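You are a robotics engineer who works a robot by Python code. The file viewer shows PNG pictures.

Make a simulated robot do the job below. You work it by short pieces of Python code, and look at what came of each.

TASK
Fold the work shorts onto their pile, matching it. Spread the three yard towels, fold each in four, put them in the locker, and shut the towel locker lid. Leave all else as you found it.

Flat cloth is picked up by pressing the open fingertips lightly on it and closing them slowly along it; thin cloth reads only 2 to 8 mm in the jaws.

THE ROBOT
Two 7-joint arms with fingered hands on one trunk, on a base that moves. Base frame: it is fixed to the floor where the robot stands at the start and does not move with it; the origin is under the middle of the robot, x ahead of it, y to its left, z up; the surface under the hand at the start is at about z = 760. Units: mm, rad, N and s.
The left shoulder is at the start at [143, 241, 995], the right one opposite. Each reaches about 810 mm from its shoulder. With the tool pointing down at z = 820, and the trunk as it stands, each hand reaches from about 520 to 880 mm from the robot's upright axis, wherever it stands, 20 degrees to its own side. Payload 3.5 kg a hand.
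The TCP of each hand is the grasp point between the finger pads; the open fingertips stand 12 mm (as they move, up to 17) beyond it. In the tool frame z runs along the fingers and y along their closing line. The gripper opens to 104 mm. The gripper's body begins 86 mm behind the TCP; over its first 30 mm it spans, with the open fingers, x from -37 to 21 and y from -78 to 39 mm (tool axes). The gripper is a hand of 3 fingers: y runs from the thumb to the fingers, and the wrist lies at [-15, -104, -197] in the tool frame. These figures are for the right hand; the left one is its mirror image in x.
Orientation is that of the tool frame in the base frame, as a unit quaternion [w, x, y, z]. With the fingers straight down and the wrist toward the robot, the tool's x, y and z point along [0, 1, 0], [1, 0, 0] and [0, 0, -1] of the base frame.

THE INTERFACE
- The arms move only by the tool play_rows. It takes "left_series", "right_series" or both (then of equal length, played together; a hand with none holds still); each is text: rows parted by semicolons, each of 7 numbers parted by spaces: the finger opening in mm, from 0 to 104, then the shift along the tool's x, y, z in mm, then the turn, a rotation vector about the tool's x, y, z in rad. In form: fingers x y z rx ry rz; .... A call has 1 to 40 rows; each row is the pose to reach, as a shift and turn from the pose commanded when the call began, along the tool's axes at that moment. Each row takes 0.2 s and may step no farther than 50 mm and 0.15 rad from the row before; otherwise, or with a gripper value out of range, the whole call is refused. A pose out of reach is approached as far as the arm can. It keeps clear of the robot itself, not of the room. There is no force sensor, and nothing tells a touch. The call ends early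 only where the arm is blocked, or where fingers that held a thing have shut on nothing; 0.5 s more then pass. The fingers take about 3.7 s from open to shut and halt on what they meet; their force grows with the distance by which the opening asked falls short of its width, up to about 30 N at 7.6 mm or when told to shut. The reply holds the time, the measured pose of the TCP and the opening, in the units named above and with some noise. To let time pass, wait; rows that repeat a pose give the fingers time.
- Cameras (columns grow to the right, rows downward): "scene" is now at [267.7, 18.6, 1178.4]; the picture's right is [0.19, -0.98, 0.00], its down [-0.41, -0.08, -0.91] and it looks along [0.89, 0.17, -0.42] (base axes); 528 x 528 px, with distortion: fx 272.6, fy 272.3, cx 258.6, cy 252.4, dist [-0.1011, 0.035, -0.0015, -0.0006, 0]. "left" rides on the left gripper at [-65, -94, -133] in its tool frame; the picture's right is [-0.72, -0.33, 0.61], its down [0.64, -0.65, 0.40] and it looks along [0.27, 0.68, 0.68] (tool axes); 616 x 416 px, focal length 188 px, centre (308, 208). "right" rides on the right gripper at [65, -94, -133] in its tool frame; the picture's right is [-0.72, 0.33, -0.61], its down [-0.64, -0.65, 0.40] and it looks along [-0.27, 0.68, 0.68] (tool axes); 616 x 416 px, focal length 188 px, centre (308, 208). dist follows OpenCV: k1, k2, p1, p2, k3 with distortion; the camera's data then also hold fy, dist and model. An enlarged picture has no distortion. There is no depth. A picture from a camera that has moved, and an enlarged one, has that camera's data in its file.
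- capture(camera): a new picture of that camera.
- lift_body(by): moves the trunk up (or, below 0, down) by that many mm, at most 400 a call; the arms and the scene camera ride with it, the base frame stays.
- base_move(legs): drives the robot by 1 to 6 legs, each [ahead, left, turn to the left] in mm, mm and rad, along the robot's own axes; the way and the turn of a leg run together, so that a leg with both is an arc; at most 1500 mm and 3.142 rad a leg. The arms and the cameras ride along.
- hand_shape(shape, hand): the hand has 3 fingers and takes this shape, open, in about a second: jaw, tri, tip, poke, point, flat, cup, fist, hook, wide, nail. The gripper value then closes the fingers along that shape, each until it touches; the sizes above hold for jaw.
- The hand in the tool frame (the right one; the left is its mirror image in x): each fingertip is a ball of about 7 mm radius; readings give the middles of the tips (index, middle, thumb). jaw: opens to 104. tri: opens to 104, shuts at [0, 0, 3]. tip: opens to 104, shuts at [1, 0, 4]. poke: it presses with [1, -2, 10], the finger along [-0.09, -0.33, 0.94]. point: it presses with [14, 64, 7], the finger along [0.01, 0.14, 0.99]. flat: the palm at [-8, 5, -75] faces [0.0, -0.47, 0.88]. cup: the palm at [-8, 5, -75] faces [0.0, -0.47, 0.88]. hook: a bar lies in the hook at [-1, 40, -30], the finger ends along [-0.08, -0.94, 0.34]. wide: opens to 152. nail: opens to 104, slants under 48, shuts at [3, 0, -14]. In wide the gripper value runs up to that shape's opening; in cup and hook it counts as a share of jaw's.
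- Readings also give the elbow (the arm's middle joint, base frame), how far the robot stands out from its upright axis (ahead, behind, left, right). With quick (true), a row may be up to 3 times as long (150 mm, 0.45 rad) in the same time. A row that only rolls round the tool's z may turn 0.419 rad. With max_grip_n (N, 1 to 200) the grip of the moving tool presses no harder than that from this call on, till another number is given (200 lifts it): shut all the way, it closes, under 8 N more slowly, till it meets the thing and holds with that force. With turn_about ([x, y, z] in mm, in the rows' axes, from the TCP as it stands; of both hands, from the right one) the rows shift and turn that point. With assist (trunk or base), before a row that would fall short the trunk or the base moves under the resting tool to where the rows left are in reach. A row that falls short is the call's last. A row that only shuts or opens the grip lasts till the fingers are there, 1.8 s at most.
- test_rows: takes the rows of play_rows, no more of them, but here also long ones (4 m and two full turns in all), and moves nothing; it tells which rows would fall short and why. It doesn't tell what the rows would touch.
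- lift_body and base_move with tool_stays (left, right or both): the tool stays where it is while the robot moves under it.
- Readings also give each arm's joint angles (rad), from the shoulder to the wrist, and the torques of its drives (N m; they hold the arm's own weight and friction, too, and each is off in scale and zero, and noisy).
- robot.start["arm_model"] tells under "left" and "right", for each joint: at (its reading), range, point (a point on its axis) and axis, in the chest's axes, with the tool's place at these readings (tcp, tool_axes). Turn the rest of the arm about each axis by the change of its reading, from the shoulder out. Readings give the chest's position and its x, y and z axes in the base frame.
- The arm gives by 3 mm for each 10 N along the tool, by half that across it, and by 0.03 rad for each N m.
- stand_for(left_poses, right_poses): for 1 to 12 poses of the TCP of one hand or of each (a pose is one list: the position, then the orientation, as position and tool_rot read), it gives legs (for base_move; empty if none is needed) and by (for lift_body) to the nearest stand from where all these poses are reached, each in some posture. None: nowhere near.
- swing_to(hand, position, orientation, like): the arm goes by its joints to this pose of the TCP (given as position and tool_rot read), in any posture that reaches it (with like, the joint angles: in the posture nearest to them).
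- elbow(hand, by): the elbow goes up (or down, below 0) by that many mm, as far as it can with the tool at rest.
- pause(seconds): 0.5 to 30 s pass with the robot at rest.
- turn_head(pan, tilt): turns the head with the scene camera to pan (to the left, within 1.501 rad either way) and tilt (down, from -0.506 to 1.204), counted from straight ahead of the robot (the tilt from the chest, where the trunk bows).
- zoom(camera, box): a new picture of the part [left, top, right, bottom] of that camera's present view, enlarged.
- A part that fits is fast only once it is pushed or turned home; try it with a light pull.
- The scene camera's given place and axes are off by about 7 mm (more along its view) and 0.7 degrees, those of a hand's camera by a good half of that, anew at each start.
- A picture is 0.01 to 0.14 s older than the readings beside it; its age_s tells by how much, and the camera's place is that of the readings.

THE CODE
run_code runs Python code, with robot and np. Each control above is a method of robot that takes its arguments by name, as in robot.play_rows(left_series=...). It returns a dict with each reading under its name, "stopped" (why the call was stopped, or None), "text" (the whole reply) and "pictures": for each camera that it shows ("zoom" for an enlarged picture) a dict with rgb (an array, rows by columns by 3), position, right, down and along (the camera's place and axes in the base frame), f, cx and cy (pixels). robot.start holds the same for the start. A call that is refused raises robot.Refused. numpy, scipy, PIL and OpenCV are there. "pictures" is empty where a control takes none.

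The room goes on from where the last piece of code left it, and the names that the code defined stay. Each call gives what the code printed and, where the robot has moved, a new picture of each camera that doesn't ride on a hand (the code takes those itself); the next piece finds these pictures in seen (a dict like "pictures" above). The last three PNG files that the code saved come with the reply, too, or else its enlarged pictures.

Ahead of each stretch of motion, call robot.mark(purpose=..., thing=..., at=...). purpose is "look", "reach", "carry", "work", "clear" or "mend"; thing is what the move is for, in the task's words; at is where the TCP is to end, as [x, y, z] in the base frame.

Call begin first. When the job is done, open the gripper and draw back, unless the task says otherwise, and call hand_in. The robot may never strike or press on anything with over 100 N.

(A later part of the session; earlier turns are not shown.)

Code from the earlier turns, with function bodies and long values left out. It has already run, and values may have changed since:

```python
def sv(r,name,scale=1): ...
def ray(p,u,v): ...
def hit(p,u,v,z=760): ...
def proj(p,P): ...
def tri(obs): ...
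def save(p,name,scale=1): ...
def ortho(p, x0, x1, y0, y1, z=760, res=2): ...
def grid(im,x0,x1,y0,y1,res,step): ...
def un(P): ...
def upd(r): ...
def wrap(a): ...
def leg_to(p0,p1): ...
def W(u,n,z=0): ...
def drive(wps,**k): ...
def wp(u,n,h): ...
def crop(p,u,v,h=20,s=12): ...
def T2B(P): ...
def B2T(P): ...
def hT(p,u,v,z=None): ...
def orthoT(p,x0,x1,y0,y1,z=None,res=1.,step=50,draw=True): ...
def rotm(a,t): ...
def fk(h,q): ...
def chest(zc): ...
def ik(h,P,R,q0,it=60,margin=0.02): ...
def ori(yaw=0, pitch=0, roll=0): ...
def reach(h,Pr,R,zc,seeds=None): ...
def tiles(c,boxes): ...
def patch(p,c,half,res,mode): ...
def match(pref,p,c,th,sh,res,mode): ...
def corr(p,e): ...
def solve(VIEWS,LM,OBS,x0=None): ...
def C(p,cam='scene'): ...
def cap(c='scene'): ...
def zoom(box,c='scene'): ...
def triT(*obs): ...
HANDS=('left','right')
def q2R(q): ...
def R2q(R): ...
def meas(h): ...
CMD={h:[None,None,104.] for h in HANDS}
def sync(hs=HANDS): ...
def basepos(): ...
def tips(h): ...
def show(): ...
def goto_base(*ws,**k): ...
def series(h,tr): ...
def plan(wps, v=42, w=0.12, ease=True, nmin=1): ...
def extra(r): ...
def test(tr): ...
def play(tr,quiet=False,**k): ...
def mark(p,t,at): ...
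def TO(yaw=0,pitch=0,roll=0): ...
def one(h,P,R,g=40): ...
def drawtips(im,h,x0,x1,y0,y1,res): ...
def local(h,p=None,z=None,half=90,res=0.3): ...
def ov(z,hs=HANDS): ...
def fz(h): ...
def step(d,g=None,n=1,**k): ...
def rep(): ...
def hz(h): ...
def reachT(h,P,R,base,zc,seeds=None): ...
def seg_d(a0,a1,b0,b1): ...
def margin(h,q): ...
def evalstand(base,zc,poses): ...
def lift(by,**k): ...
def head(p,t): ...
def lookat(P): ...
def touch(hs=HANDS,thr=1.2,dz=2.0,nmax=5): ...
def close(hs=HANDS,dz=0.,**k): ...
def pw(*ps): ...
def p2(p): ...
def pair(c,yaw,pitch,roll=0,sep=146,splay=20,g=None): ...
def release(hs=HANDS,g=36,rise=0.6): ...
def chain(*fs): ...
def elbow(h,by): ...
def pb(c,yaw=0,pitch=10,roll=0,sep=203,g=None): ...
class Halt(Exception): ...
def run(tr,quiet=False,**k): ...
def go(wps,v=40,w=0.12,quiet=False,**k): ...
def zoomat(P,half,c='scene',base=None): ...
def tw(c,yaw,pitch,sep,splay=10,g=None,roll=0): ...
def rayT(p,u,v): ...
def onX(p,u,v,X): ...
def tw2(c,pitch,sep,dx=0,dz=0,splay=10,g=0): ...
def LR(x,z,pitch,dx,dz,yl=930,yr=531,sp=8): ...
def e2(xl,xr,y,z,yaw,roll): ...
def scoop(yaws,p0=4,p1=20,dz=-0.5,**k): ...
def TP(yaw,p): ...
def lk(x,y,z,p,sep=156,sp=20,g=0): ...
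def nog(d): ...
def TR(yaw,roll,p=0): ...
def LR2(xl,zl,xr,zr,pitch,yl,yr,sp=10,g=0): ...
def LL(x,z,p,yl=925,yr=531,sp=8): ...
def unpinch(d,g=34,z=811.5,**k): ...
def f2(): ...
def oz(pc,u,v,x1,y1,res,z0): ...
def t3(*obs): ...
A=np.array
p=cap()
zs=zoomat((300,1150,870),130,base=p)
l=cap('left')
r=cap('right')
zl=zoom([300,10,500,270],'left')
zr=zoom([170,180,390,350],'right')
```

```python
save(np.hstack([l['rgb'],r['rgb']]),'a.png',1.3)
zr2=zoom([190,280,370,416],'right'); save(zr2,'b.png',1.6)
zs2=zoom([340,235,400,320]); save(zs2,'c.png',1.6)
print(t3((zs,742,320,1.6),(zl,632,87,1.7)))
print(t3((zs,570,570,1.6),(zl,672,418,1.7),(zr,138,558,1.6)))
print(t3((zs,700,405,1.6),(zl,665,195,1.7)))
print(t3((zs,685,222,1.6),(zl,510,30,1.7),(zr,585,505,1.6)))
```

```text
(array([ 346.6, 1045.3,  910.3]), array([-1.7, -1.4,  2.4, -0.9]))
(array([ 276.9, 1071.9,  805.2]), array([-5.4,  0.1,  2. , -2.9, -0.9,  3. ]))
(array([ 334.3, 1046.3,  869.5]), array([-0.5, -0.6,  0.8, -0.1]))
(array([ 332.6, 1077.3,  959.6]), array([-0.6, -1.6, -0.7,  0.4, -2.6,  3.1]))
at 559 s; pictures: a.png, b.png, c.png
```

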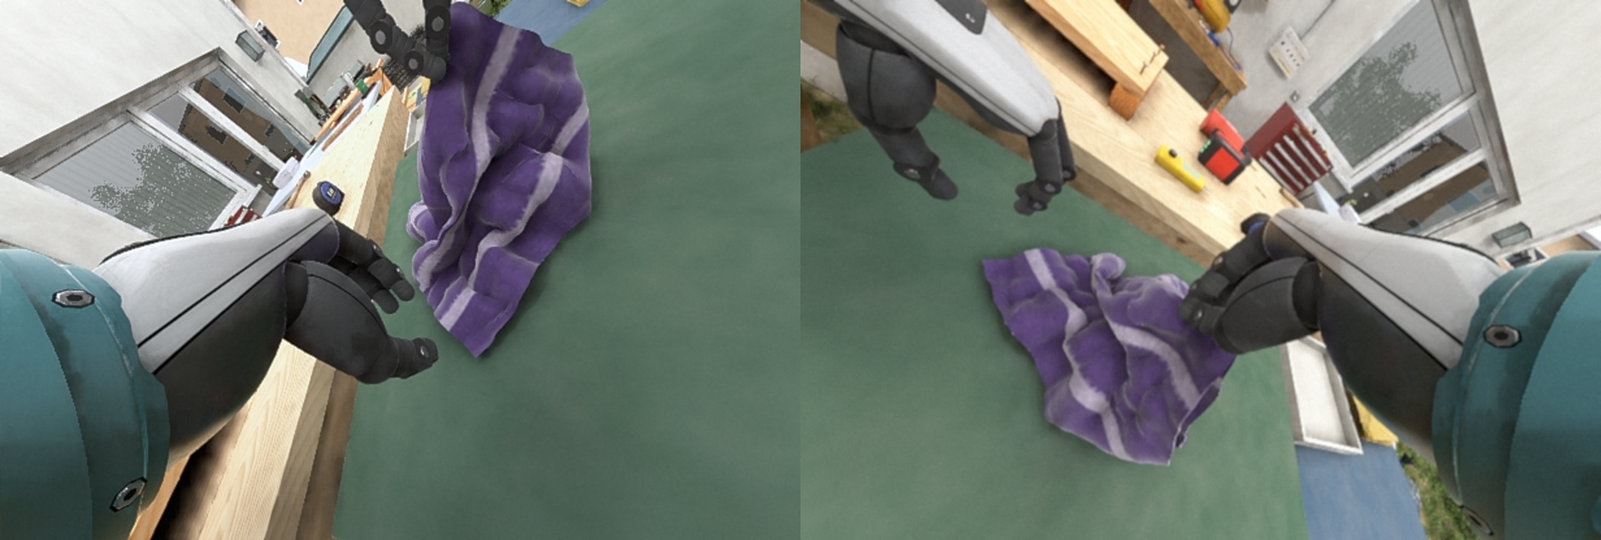

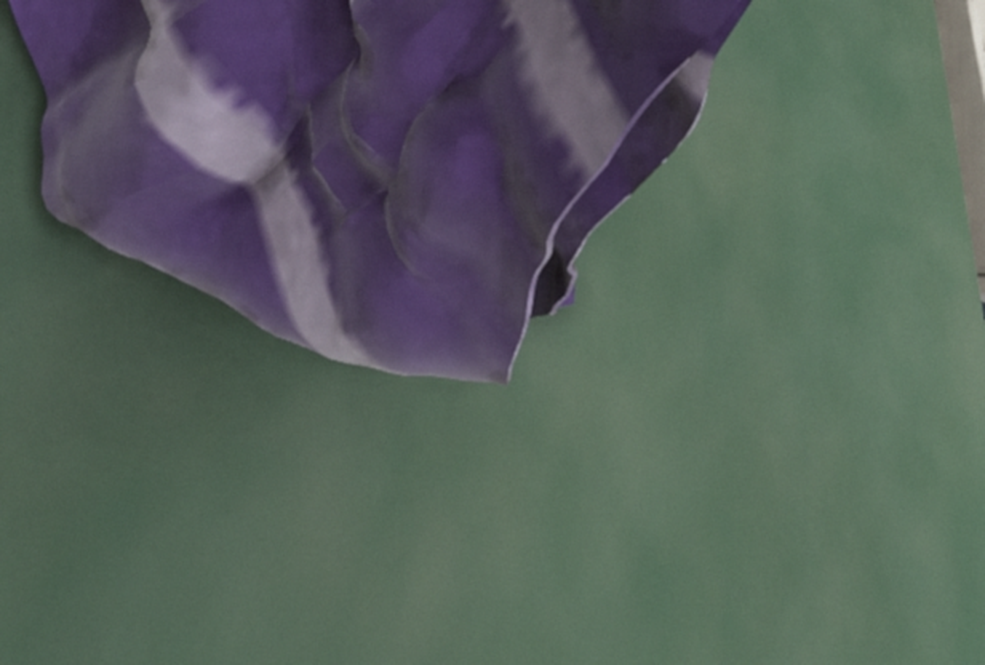

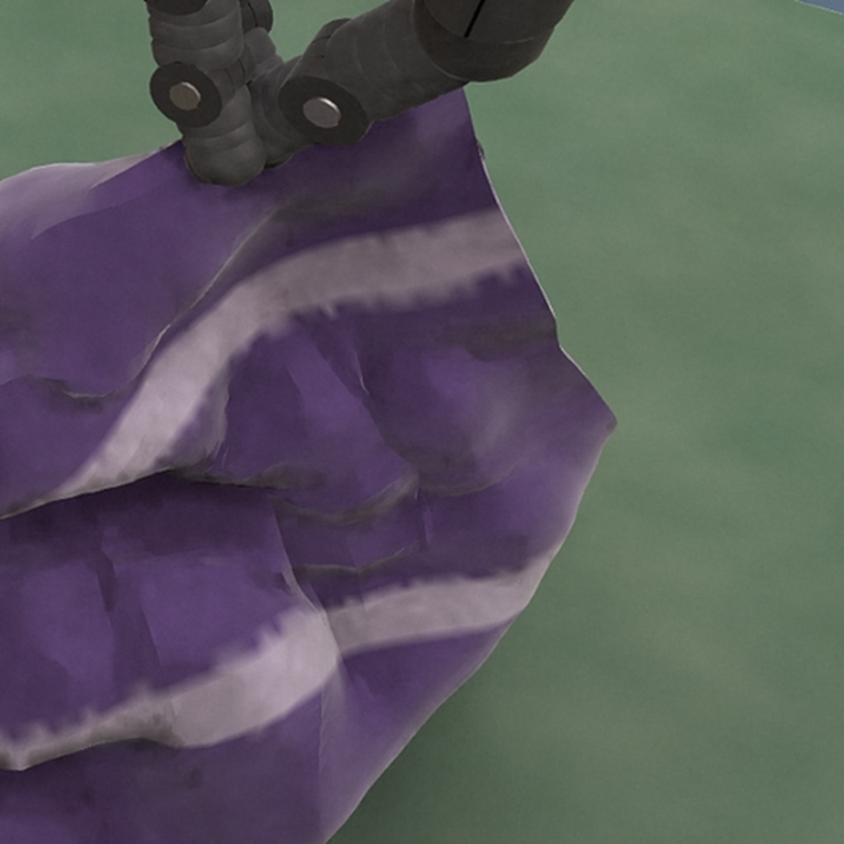

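```python
print(hT(zs,245/1.6,158/1.6,803), hT(r,(983-801)/1.3,260/1.3,802), hT(l,478/1.3,358/1.3,802))
save(zoom([270,235,330,285]),'a.png',1.6)
save(orthoT(r,150,520,1000,1400,z=803,res=0.45,step=20),'b.png')
```

```text
[ 456.692 1302.188  803.   ] [ 156.13  1205.661  802.   ] [ 158.156 1202.506  802.   ]
at 559 s; pictures: a.png, b.png
```

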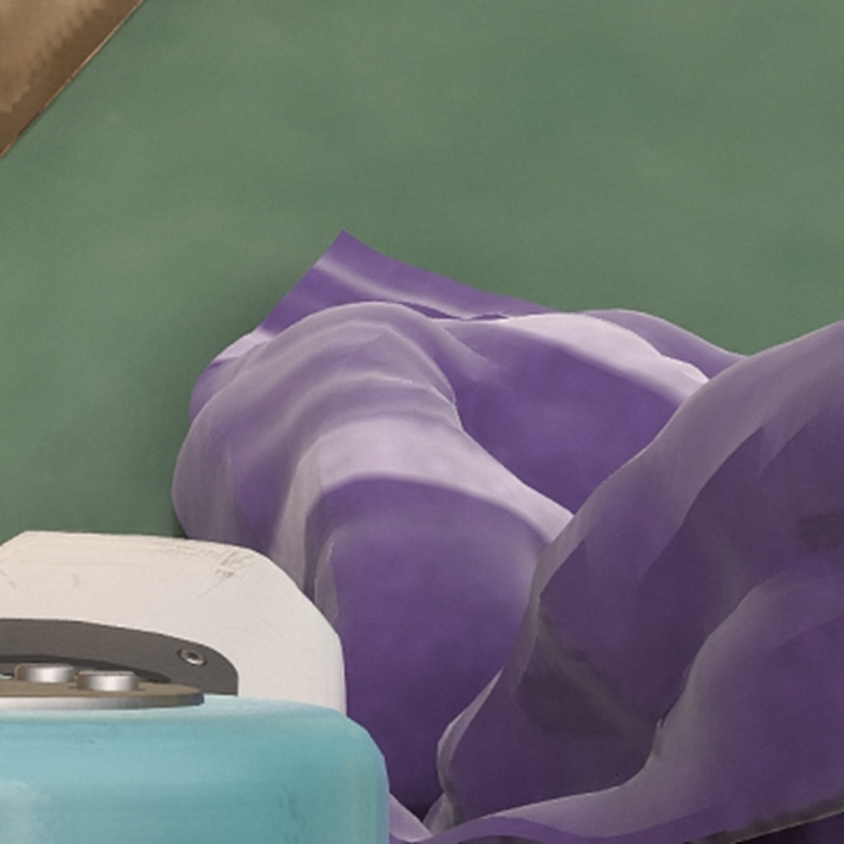

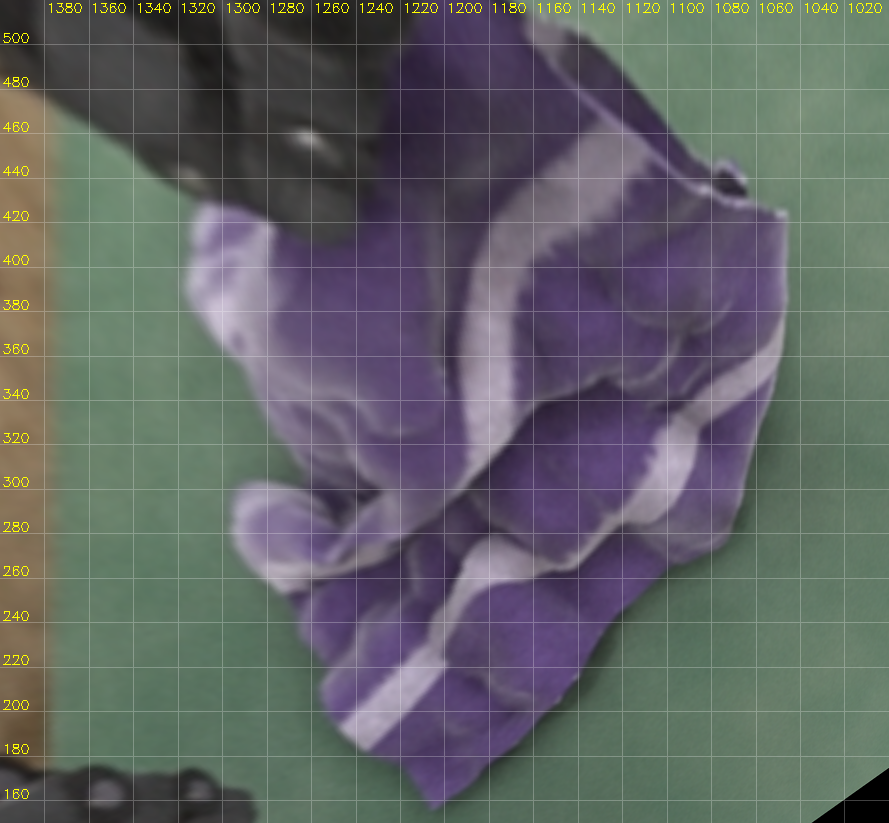

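```python
mark('carry','purple yard towel (draw it clear of the bench)',(480,860,850))
tr=plan({'right':[((350,1055,945),TP(74,6),0),((420,950,895),TP(72,6),0),((478,862,852),TP(68,6),0)]},v=30)
run(tr)
p=cap(); save(p,'a.png',2); zs=zoomat((360,1030,820),220,base=p); save(zs,'b.png',1.8)
l=cap('left'); r=cap('right')
save(np.hstack([orthoT(q,130,600,780,1300,z=805,res=0.7,step=50) for q in (l,zs)]),'c.png')
```

```text
left [ 149.9 1199.4  915.4] err [-0.1 -0.6  0.4] rot [-0.  -0.2 -0.2] grip 33.0 tipz [914.  914.8 909.6] elb [ -62. 1417. 1029.] q [ 1.31  0.27 -1.38  2.14  0.42 -1.91  1.52]
right [476.9 861.2 851.7] err [-1.1 -0.8 -0.3] rot [ 0.2  0.2 -0.2] grip 0.0 tipz [850.1 848.3 853.3] elb [ 172.  680. 1066.] q [ 1.21  0.96 -0.98  0.91  1.89 -1.06 -1.06]
base [-258.5 1001.3   24.9] chest 1153.7 t 562.5
at 563 s; pictures: scene, a.png, b.png, c.png
```

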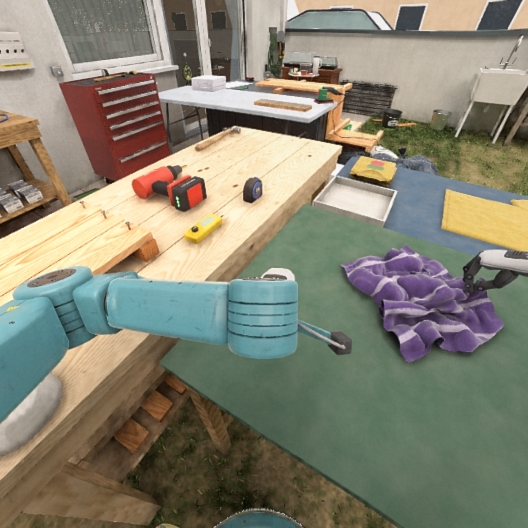

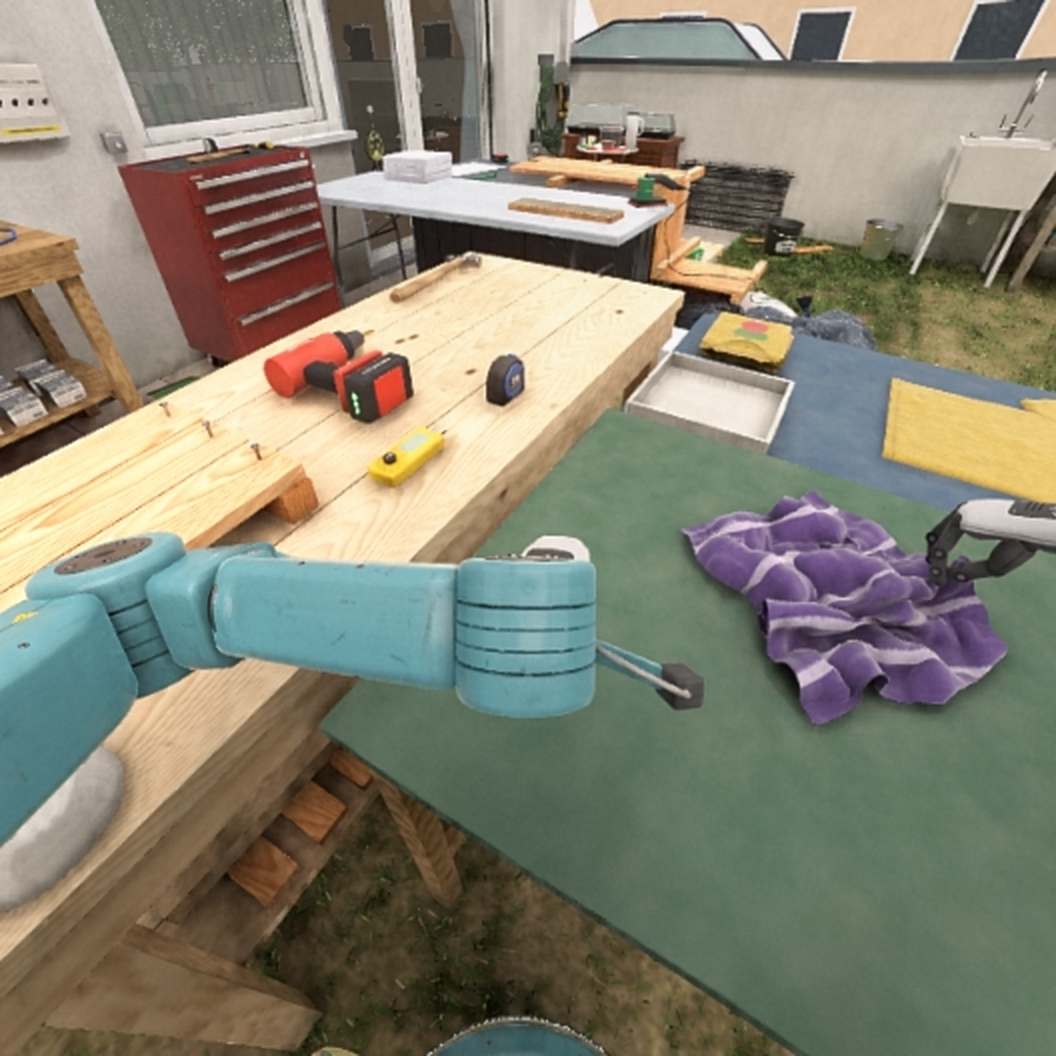

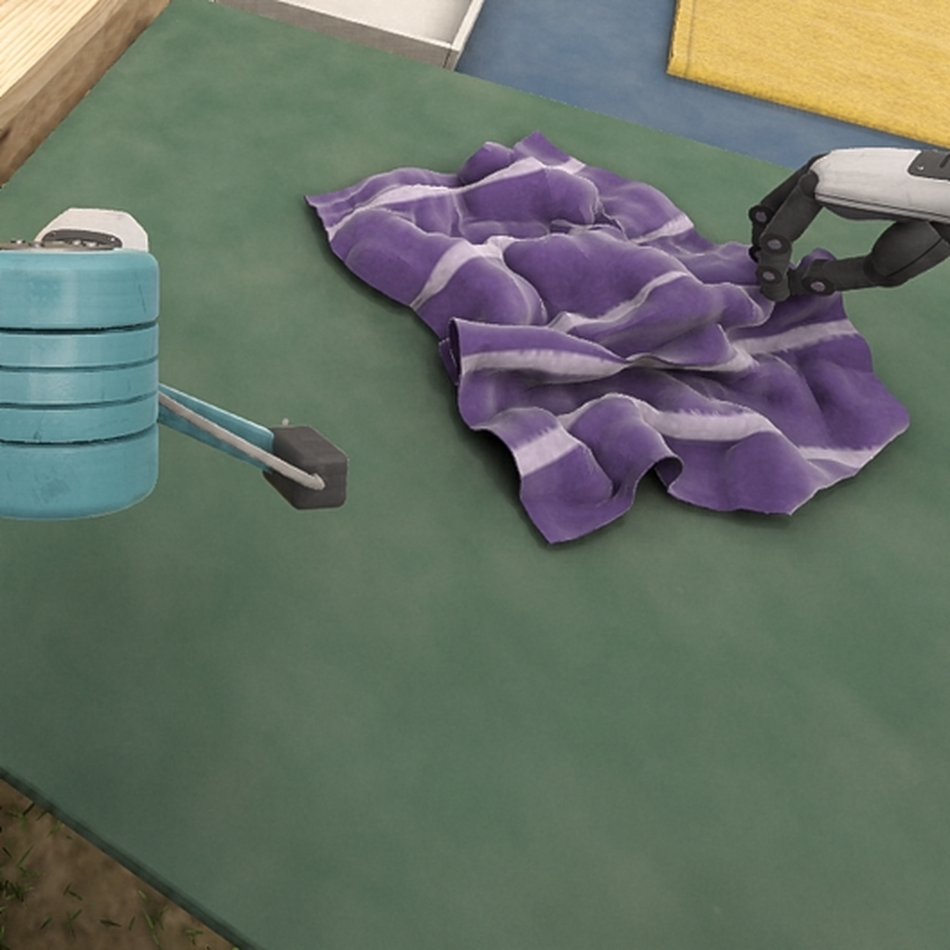

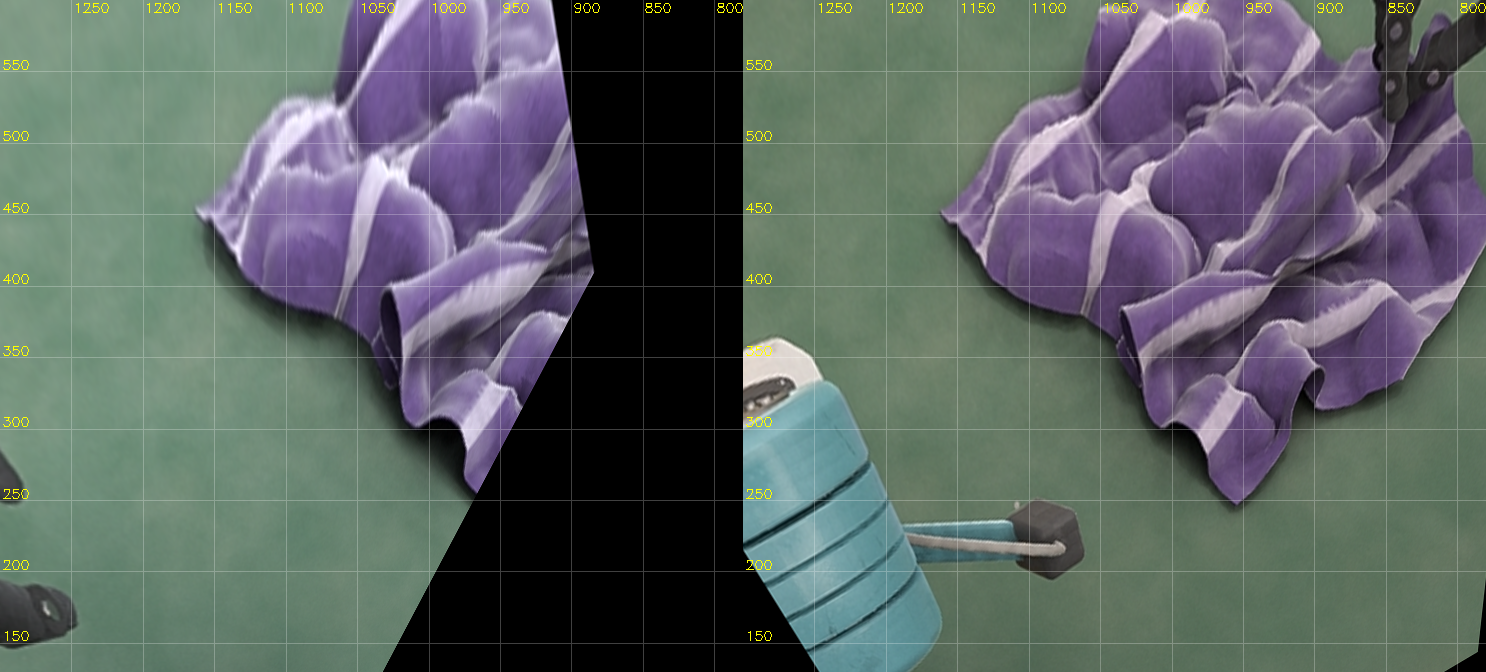

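```python
for b in [(-258,1000,-3),(-262,980,3),(-265,950,5),(-265,920,10),(-265,960,12),(-270,900,5)]:
    print(b,evalstand(b,1154,[{'left':(A([440,1127,810.]),TP(yl,3)),'right':(A([282,957,810.]),TP(yr,3))} for yl,yr in [(-45,-30),(-60,-10),(-75,0)]]))
save(zoomat((440,1130,810),60,base=p),'a.png',1.6); save(zoomat((280,960,810),60,base=p),'b.png',1.6)
```

```text
(-258, 1000, -3) ['0.82,e0.9/0.27,e1.5 d274', '0.56,e0.6/0.48,e1.7 d311', 'Xl']
(-262, 980, 3) ['0.51,e0.5/0.22,e1.6 d248', 'Xl', 'Xl']
(-265, 950, 5) ['Xl', 'Xl', 'Xl']
(-265, 920, 10) ['Xl', 'Xl', 'Xl']
(-265, 960, 12) ['Xl', 'Xl', 'Xl']
(-270, 900, 5) ['Xl', 'Xl', 'Xl']
at 563 s; pictures: a.png, b.png
```

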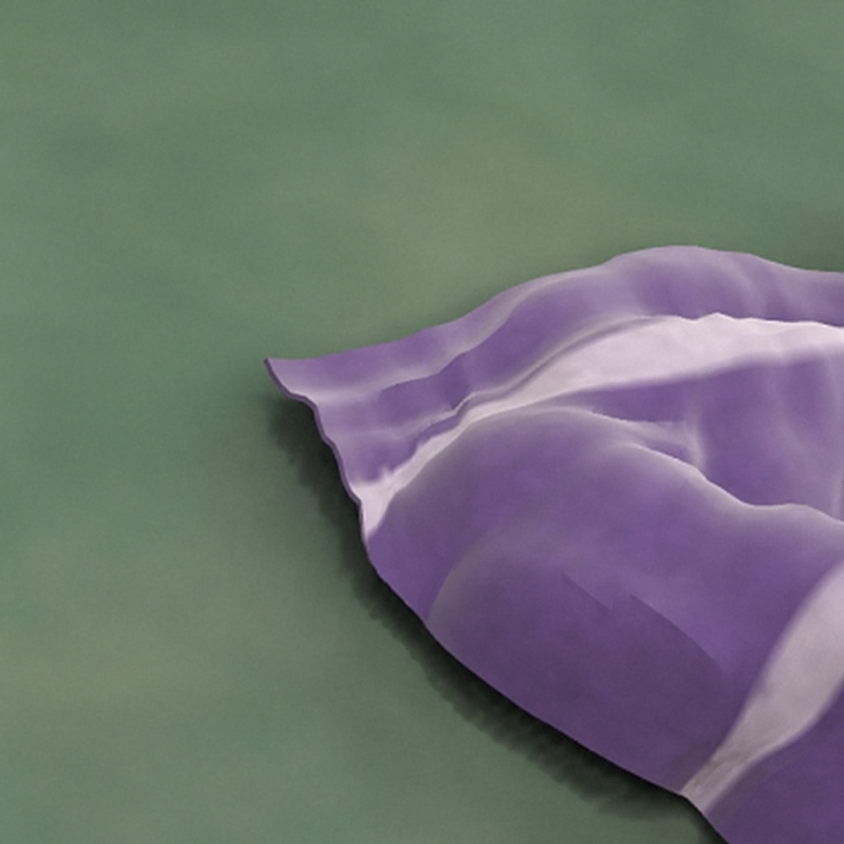

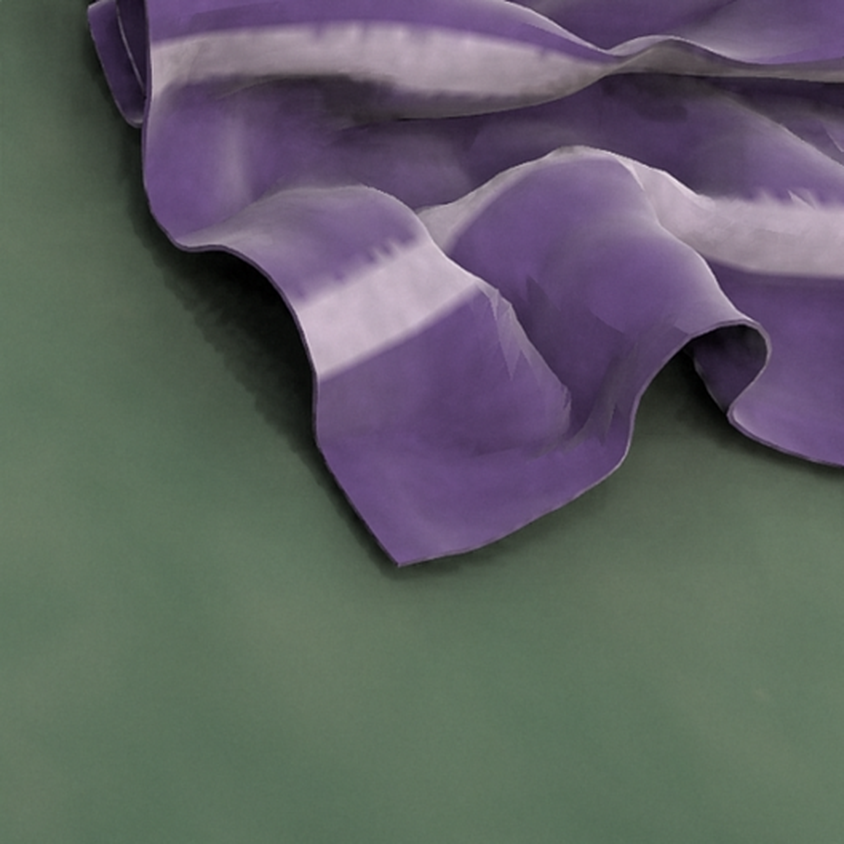

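```python
mark('clear','purple yard towel',(370,1000,930))
tr=chain(lambda:plan({'right':[((481,857,842),TP(68,6),8)]},v=8,ease=False),
         lambda:release(['right'],g=26,rise=1.5),
         lambda:plan({'right':[((476,862,890),TP(62,6),30),((410,950,935),TP(35,6),32),((345,1060,935),TP(18,5),32)],
                      'left':[((160,1215,925),TP(20,8),32),((195,1275,945),TP(5,8),32),((240,1345,960),TP(-10,8),32)]},v=42))
run(tr,quiet=True)
mark('reach','purple yard towel (two corners)',(440,1127,810))
goto_base((-256,1000,-4))
head(0.0,0.75)
show()
go({'left':[((437,1128,862),TP(-55,3),32)],'right':[((280,957,862),TP(-15,3),32)]},v=40)
p=cap(); save(zoomat((360,1040,820),170,base=p),'a.png',1.6)
save(np.hstack([local('left',z=804,half=75,res=0.25),local('right',z=804,half=75,res=0.25)]),'c.png')
```

```text
[[ 2.26 -1.72 -0.51]]
[1862.7, 528.2, -2.086] want [1861.088  524.475   -2.082]
left [ 345.9 1056.9  959.9] err [ 0.  -0.5 -0.2] rot [0. 0. 0.] grip 33.0 tipz [958.5 959.3 954.1] elb [  99. 1378. 1085.] q [ 1.44  0.66 -1.19  1.73  1.05 -1.06  0.44]
right [299.4 757.9 935.3] err [ 0.1 -0.5 -0.1] rot [0. 0. 0.] grip 30.3 tipz [933.4 933.7 930.9] elb [  14.  544. 1080.] q [ 1.4   0.79 -1.23  1.96  0.69 -1.48  1.2 ]
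base [-260.   999.8   -4.2] chest 1154.3 t 569.9
left [ 437.  1128.3  862.5] err [0.  0.3 0.5] rot [ 0.1 -0.1  0.2] grip 33.0 tipz [859.  859.7 858.7] elb [ 118. 1321. 1065.] q [ 1.39  0.45 -1.13  0.87  1.55 -0.98 -0.65]
right [280.1 956.2 861.8] err [ 0.1 -0.8 -0.2] rot [-0.1 -0.3  0.1] grip 30.3 tipz [859.2 859.5 858.1] elb [  81.  705. 1030.] q [ 1.31  0.19 -1.4   1.68  0.45 -1.7   1.52]
base [-260.   999.8   -4.2] chest 1154.5 t 572.6
at 573 s; pictures: scene, a.png, c.png
```

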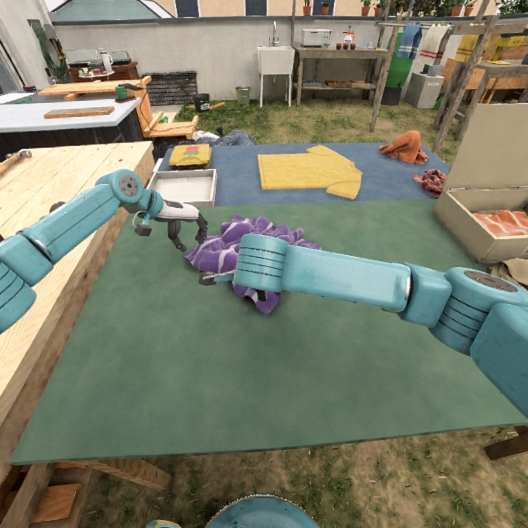

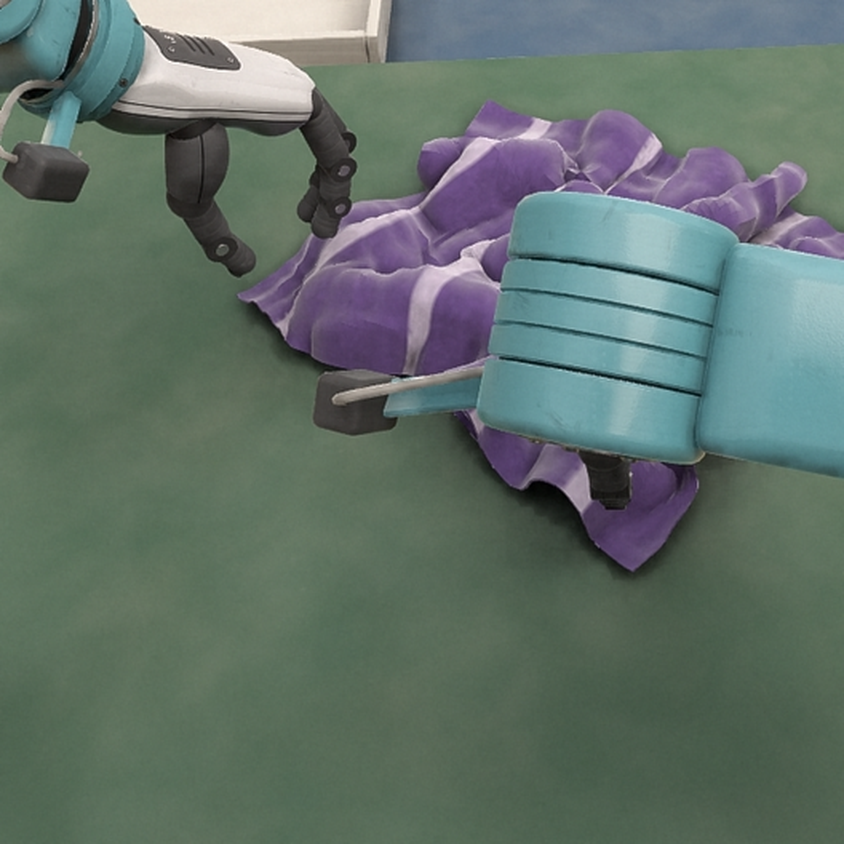

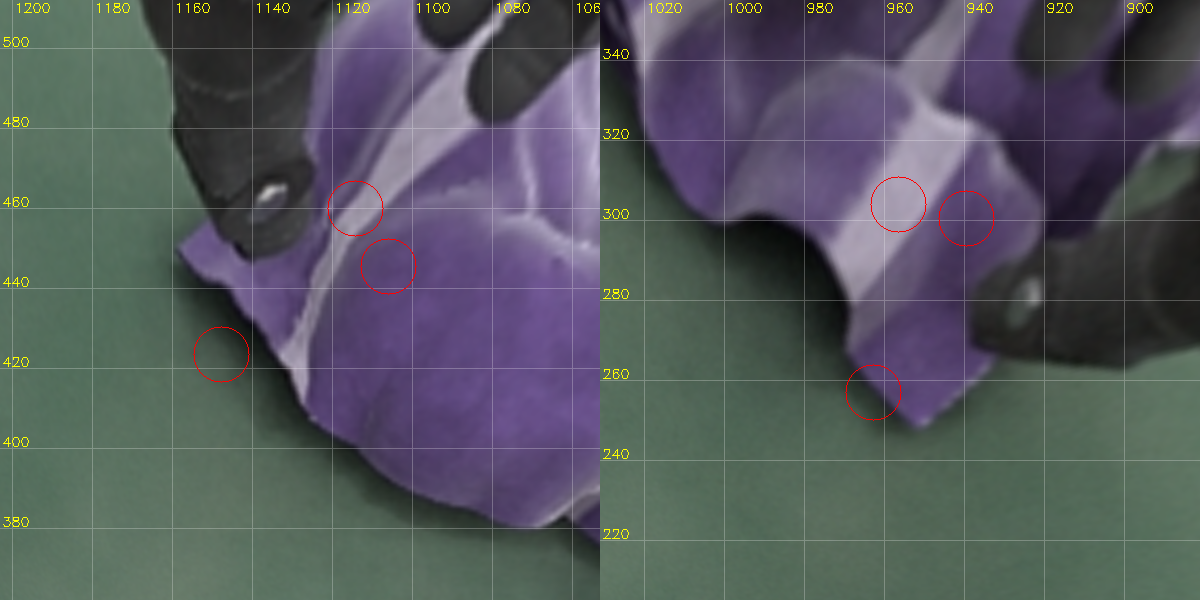

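```python
PL=A([453,1121,809.5]);PR=A([284,948,809.5])
go({'left':[(PL+[0,0,22],TP(-45,3),32),(PL,TP(-45,3),32)],'right':[(PR+[0,0,22],TP(-10,3),32),(PR,TP(-10,3),32)]},v=18)
save(np.hstack([local('left',z=804,half=60,res=0.25),local('right',z=804,half=60,res=0.25)]),'c.png')
```

```text
left [ 453.5 1121.5  813.7] err [0.5 0.5 4.2] rot [ 0.   0.  -0.1] grip 33.3 tipz [810.2 810.9 810. ] elb [ 120. 1292. 1047.] q [ 1.34  0.35 -1.15  0.72  1.46 -0.84 -0.55]
right [283.5 948.3 813.8] err [-0.5  0.3  4.3] rot [ 0.  -0.2  0. ] grip 31.2 tipz [811.2 811.4 809.8] elb [  70.  691. 1013.] q [ 1.25  0.24 -1.46  1.64  0.4  -1.52  1.49]
base [-260.1  999.9   -4.2] chest 1154.7 t 574.1
at 574 s; pictures: scene, c.png
```

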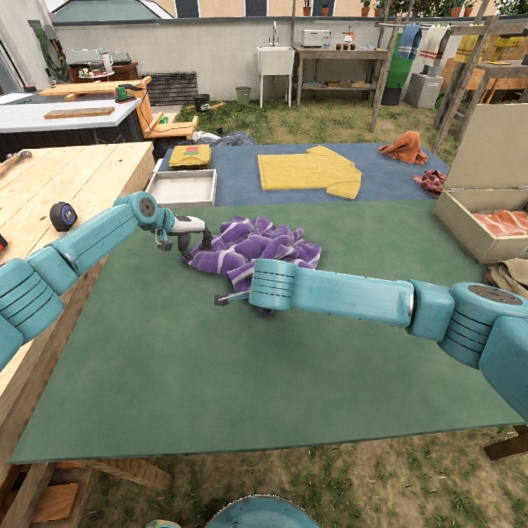

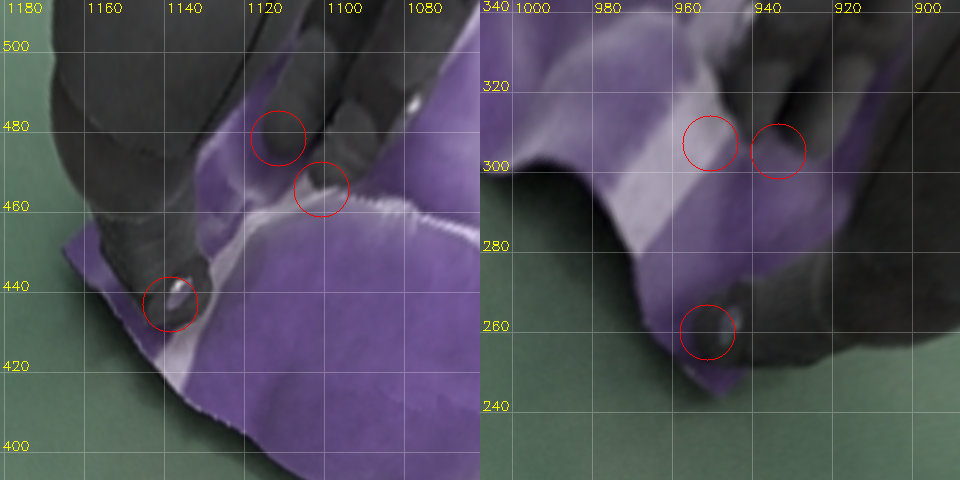

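```python
close()
mark('work','purple yard towel (spread)',(360,1030,900))
go({'left':[(PL+[0,0,25],TP(-45,4),0),(PL+[-15,8,90],TP(-38,10),0)],'right':[(PR+[0,0,25],TP(-10,4),0),(PR+[14,-25,90],TP(-3,10),0)]},v=24)
p=cap(); save(zoomat((380,1020,850),190,base=p),'a.png',1.6)
save(np.hstack([hz('left')['rgb'],hz('right')['rgb']]),'c.png',1.2)
```

```text
left [ 453.9 1121.5  812. ] err [0.9 0.5 2.5] rot [-0.1  0.1 -0.1] grip 5.4 tipz [808.8 812.6 811.9] elb [ 119. 1293. 1046.] q [ 1.34  0.35 -1.15  0.72  1.47 -0.83 -0.55]
right [283.9 947.1 810.7] err [-0.1 -0.9  1.2] rot [ 0.  -0.2  0. ] grip 2.7 tipz [808.1 810.2 813.6] elb [  69.  691. 1012.] q [ 1.25  0.24 -1.47  1.64  0.39 -1.52  1.49]
base [-260.   999.8   -4.2] chest 1154.5 t 576.5
STOPPED: stopped in row 3 (right hand): the held thing left the tool; the commanded pose is now the measured one
!! ended early
left [ 452.3 1122.   852.4] err [ 14.3  -7.  -47.1] rot [ 3.2  3.6 -5.1] grip 0.6 tipz [848.8 852.1 850.9] elb [ 115. 1322. 1056.] q [ 1.36  0.45 -1.15  0.94  1.39 -0.85 -0.36]
right [285.2 945.1 852. ] err [-12.8  22.1 -47.5] rot [ 0.4  4.5 -5.2] grip 0.0 tipz [847.6 848.  848.2] elb [  74.  682. 1027.] q [ 1.3   0.27 -1.43  1.74  0.41 -1.58  1.45]
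base [-260.   999.8   -4.2] chest 1154.3 t 577.5
Traceback (most recent call last):
  File "code208", line 3, in <module>
    go({'left':[(PL+[0,0,25],TP(-45,4),0),(PL+[-15,8,90],TP(-38,10),0)],'right':[(PR+[0,0,25],TP(-10,4),0),(PR+[14,-25,90],TP(-3,10),0)]},v=24)
    ~~^^^^^^^^^^^^^^^^^^^^^^^^^^^^^^^^^^^^^^^^^^^^^^^^^^^^^^^^^^^^^^^^^^^^^^^^^^^^^^^^^^^^^^^^^^^^^^^^^^^^^^^^^^^^^^^^^^^^^^^^^^^^^^^^^^^^^^^^^
  File "code78", line 8, in go
    def go(wps,v=40,w=0.12,quiet=False,**k): return run(plan(wps,v=v,w=w),quiet=quiet,**k)
                                                    ~~~^^^^^^^^^^^^^^^^^^^^^^^^^^^^^^^^^^^
  File "code78", line 6, in run
    if not play(tr,quiet=quiet,**k): raise Halt('ended early')
                                     ^^^^^^^^^^^^^^^^^^^^^^^^^
Halt: ended early
at 578 s; pictures: scene
```

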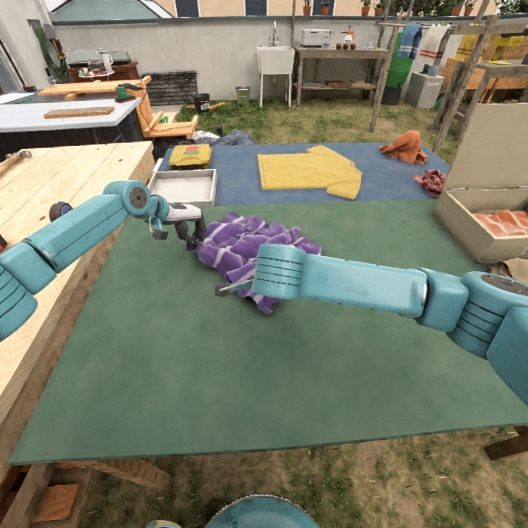

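```python
sync()
for h in HANDS: CMD[h][2]=0
save(np.hstack([hz('left')['rgb'],hz('right')['rgb']]),'b.png',1.2)
save(np.hstack([local('left',z=804,half=75,res=0.25),local('right',z=804,half=75,res=0.25)]),'c.png')
p=cap(); save(zoomat((380,1020,830),170,base=p),'a.png',1.6)
```

```text
at 578 s; pictures: b.png, c.png, a.png
```

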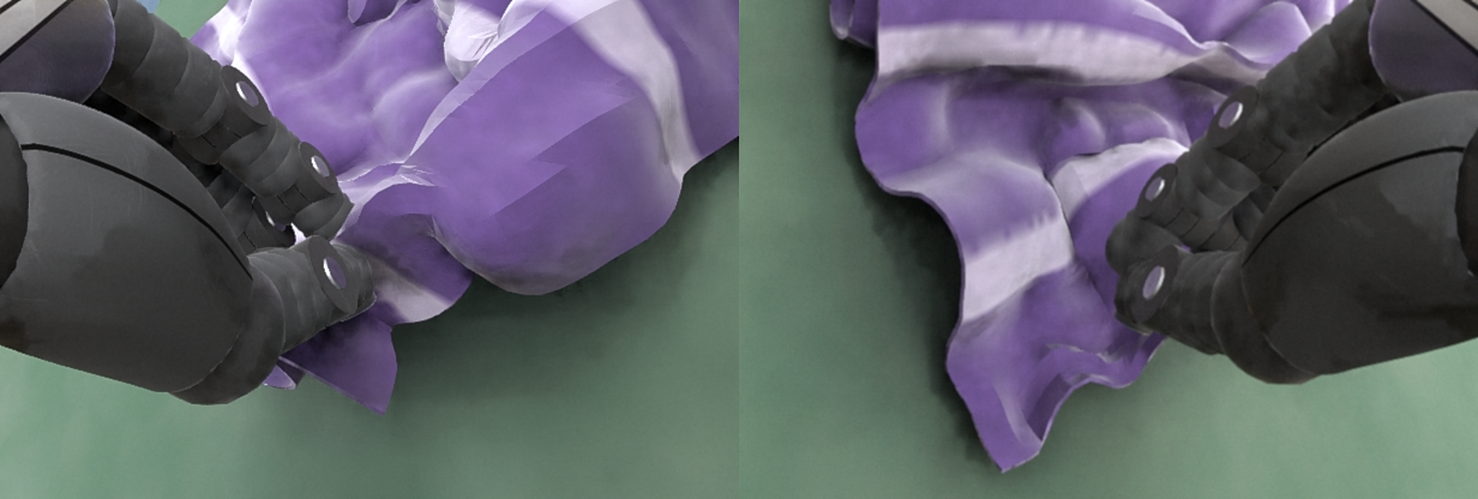

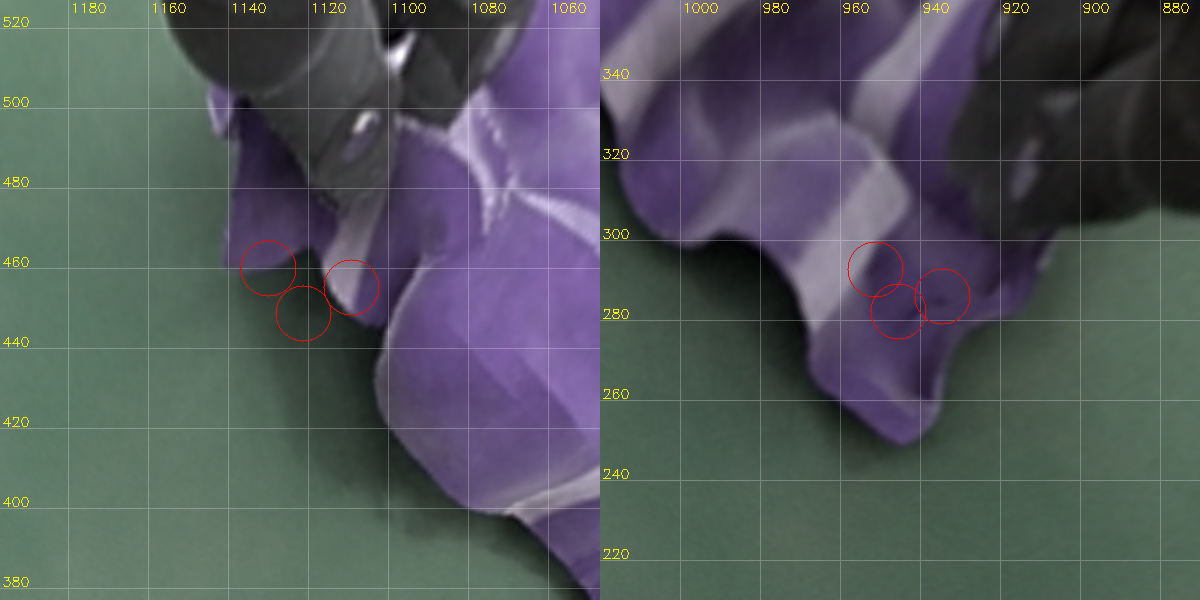

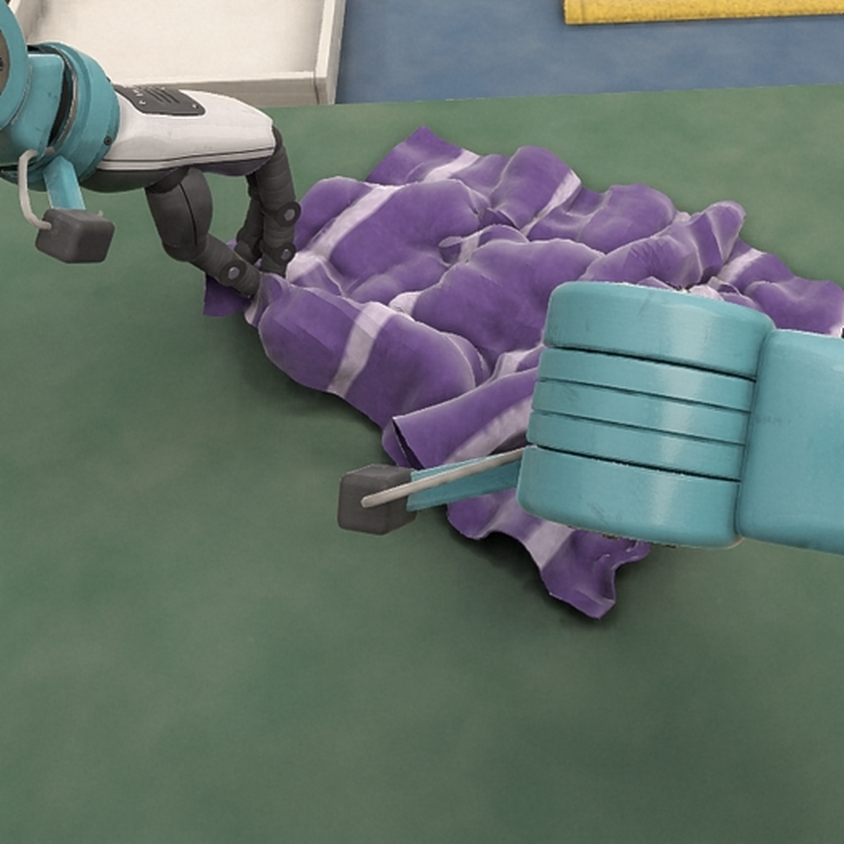

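```python
mark('mend','purple yard towel (near corner)',(289,943,809.5))
PR=A([289,943,809.5])
tr=chain(lambda:plan({'right':[((287,944,845),TP(-20,3),18),(PR+[0,0,26],TP(-28,3),36)]},v=16,nmin=7),
         lambda:plan({'right':[(PR,TP(-28,3),36)]},v=14))
run(tr)
save(local('right',z=804,half=60,res=0.25),'b.png')
def closes(hs,step=3.2,**k):
    n=int(np.ceil(max(CMD[h][2] for h in hs)/step))
    return play({h:[(CMD[h][0],CMD[h][1],max(0,CMD[h][2]*(1-(i+1)/n))) for i in range(n+1)] for h in hs},**k)
closes(['right'])
save(hz('right'),'c.png',1.5)
```

```text
left [ 451.9 1122.2  852.6] err [-0.4  0.1  0.2] rot [0. 0. 0.] grip 0.6 tipz [849.  852.  851.1] elb [ 114. 1322. 1056.] q [ 1.36  0.45 -1.15  0.93  1.39 -0.85 -0.36]
right [289.1 943.7 813.2] err [0.1 0.7 3.7] rot [0.3 0.  0. ] grip 35.1 tipz [809.8 811.1 809. ] elb [  71.  725. 1006.] q [ 1.23  0.12 -1.41  1.5   0.36 -1.71  1.68]
base [-260.   999.8   -4.2] chest 1154.8 t 580.7
left [ 452.1 1122.   852.5] err [-0.2  0.   0.1] rot [0. 0. 0.] grip 0.6 tipz [848.9 851.9 851. ] elb [ 114. 1322. 1056.] q [ 1.36  0.45 -1.15  0.93  1.39 -0.85 -0.36]
right [289.1 943.1 811.6] err [0.1 0.1 2.1] rot [-0.1 -0.2 -0.1] grip 4.2 tipz [808.6 810.4 810.3] elb [  72.  727. 1006.] q [ 1.23  0.12 -1.42  1.5   0.36 -1.72  1.68]
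base [-260.   999.8   -4.2] chest 1154.7 t 584.4
at 584 s; pictures: scene, b.png, c.png
```

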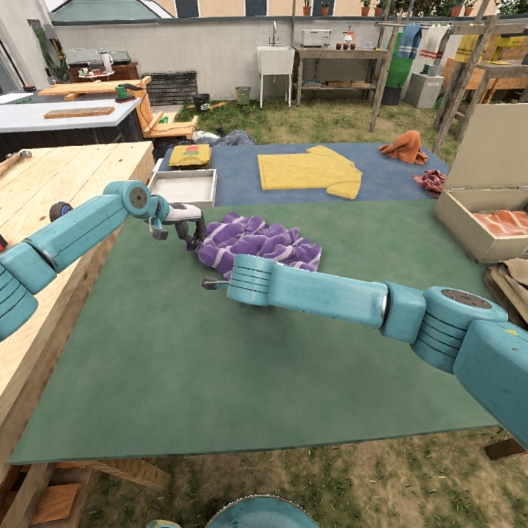

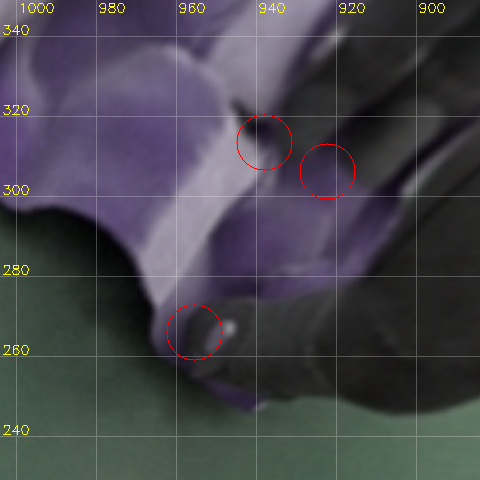

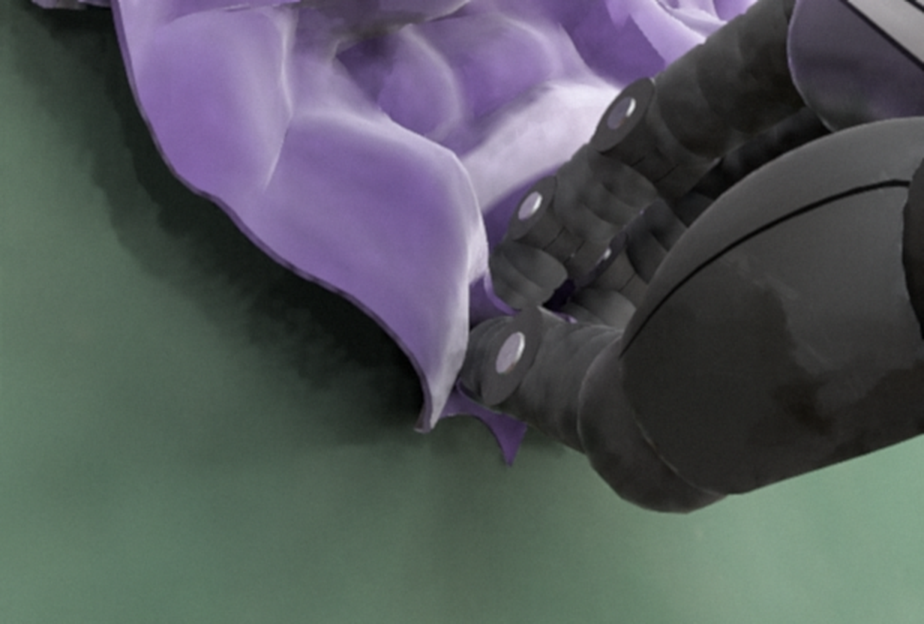

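```python
mark('work','purple yard towel (spread)',(360,1030,900))
try: go({'right':[(PR+[0,0,18],TP(-28,3),0),(PR+[4,-6,50],TP(-20,6),0)]},v=16)
except Halt as e: print(e); sync(); CMD['left'][2]=CMD['right'][2]=0
save(np.hstack([hz('left')['rgb'],hz('right')['rgb']]),'b.png',1.2)
p=cap(); save(zoomat((380,1020,830),170,base=p),'a.png',1.6)
```

```text
left [ 452.3 1122.1  852.4] err [-0.   0.1  0. ] rot [0. 0. 0.] grip 0.6 tipz [848.8 851.8 850.9] elb [ 114. 1322. 1056.] q [ 1.36  0.45 -1.15  0.93  1.39 -0.85 -0.36]
right [292.9 937.4 859.9] err [-0.1  0.4  0.4] rot [-0.1 -0.2 -0.2] grip 1.8 tipz [856.4 859.8 858.9] elb [  77.  703. 1025.] q [ 1.3   0.2  -1.39  1.66  0.38 -1.73  1.57]
base [-260.   999.8   -4.2] chest 1154.6 t 585.8
at 586 s; pictures: scene, b.png, a.png
```

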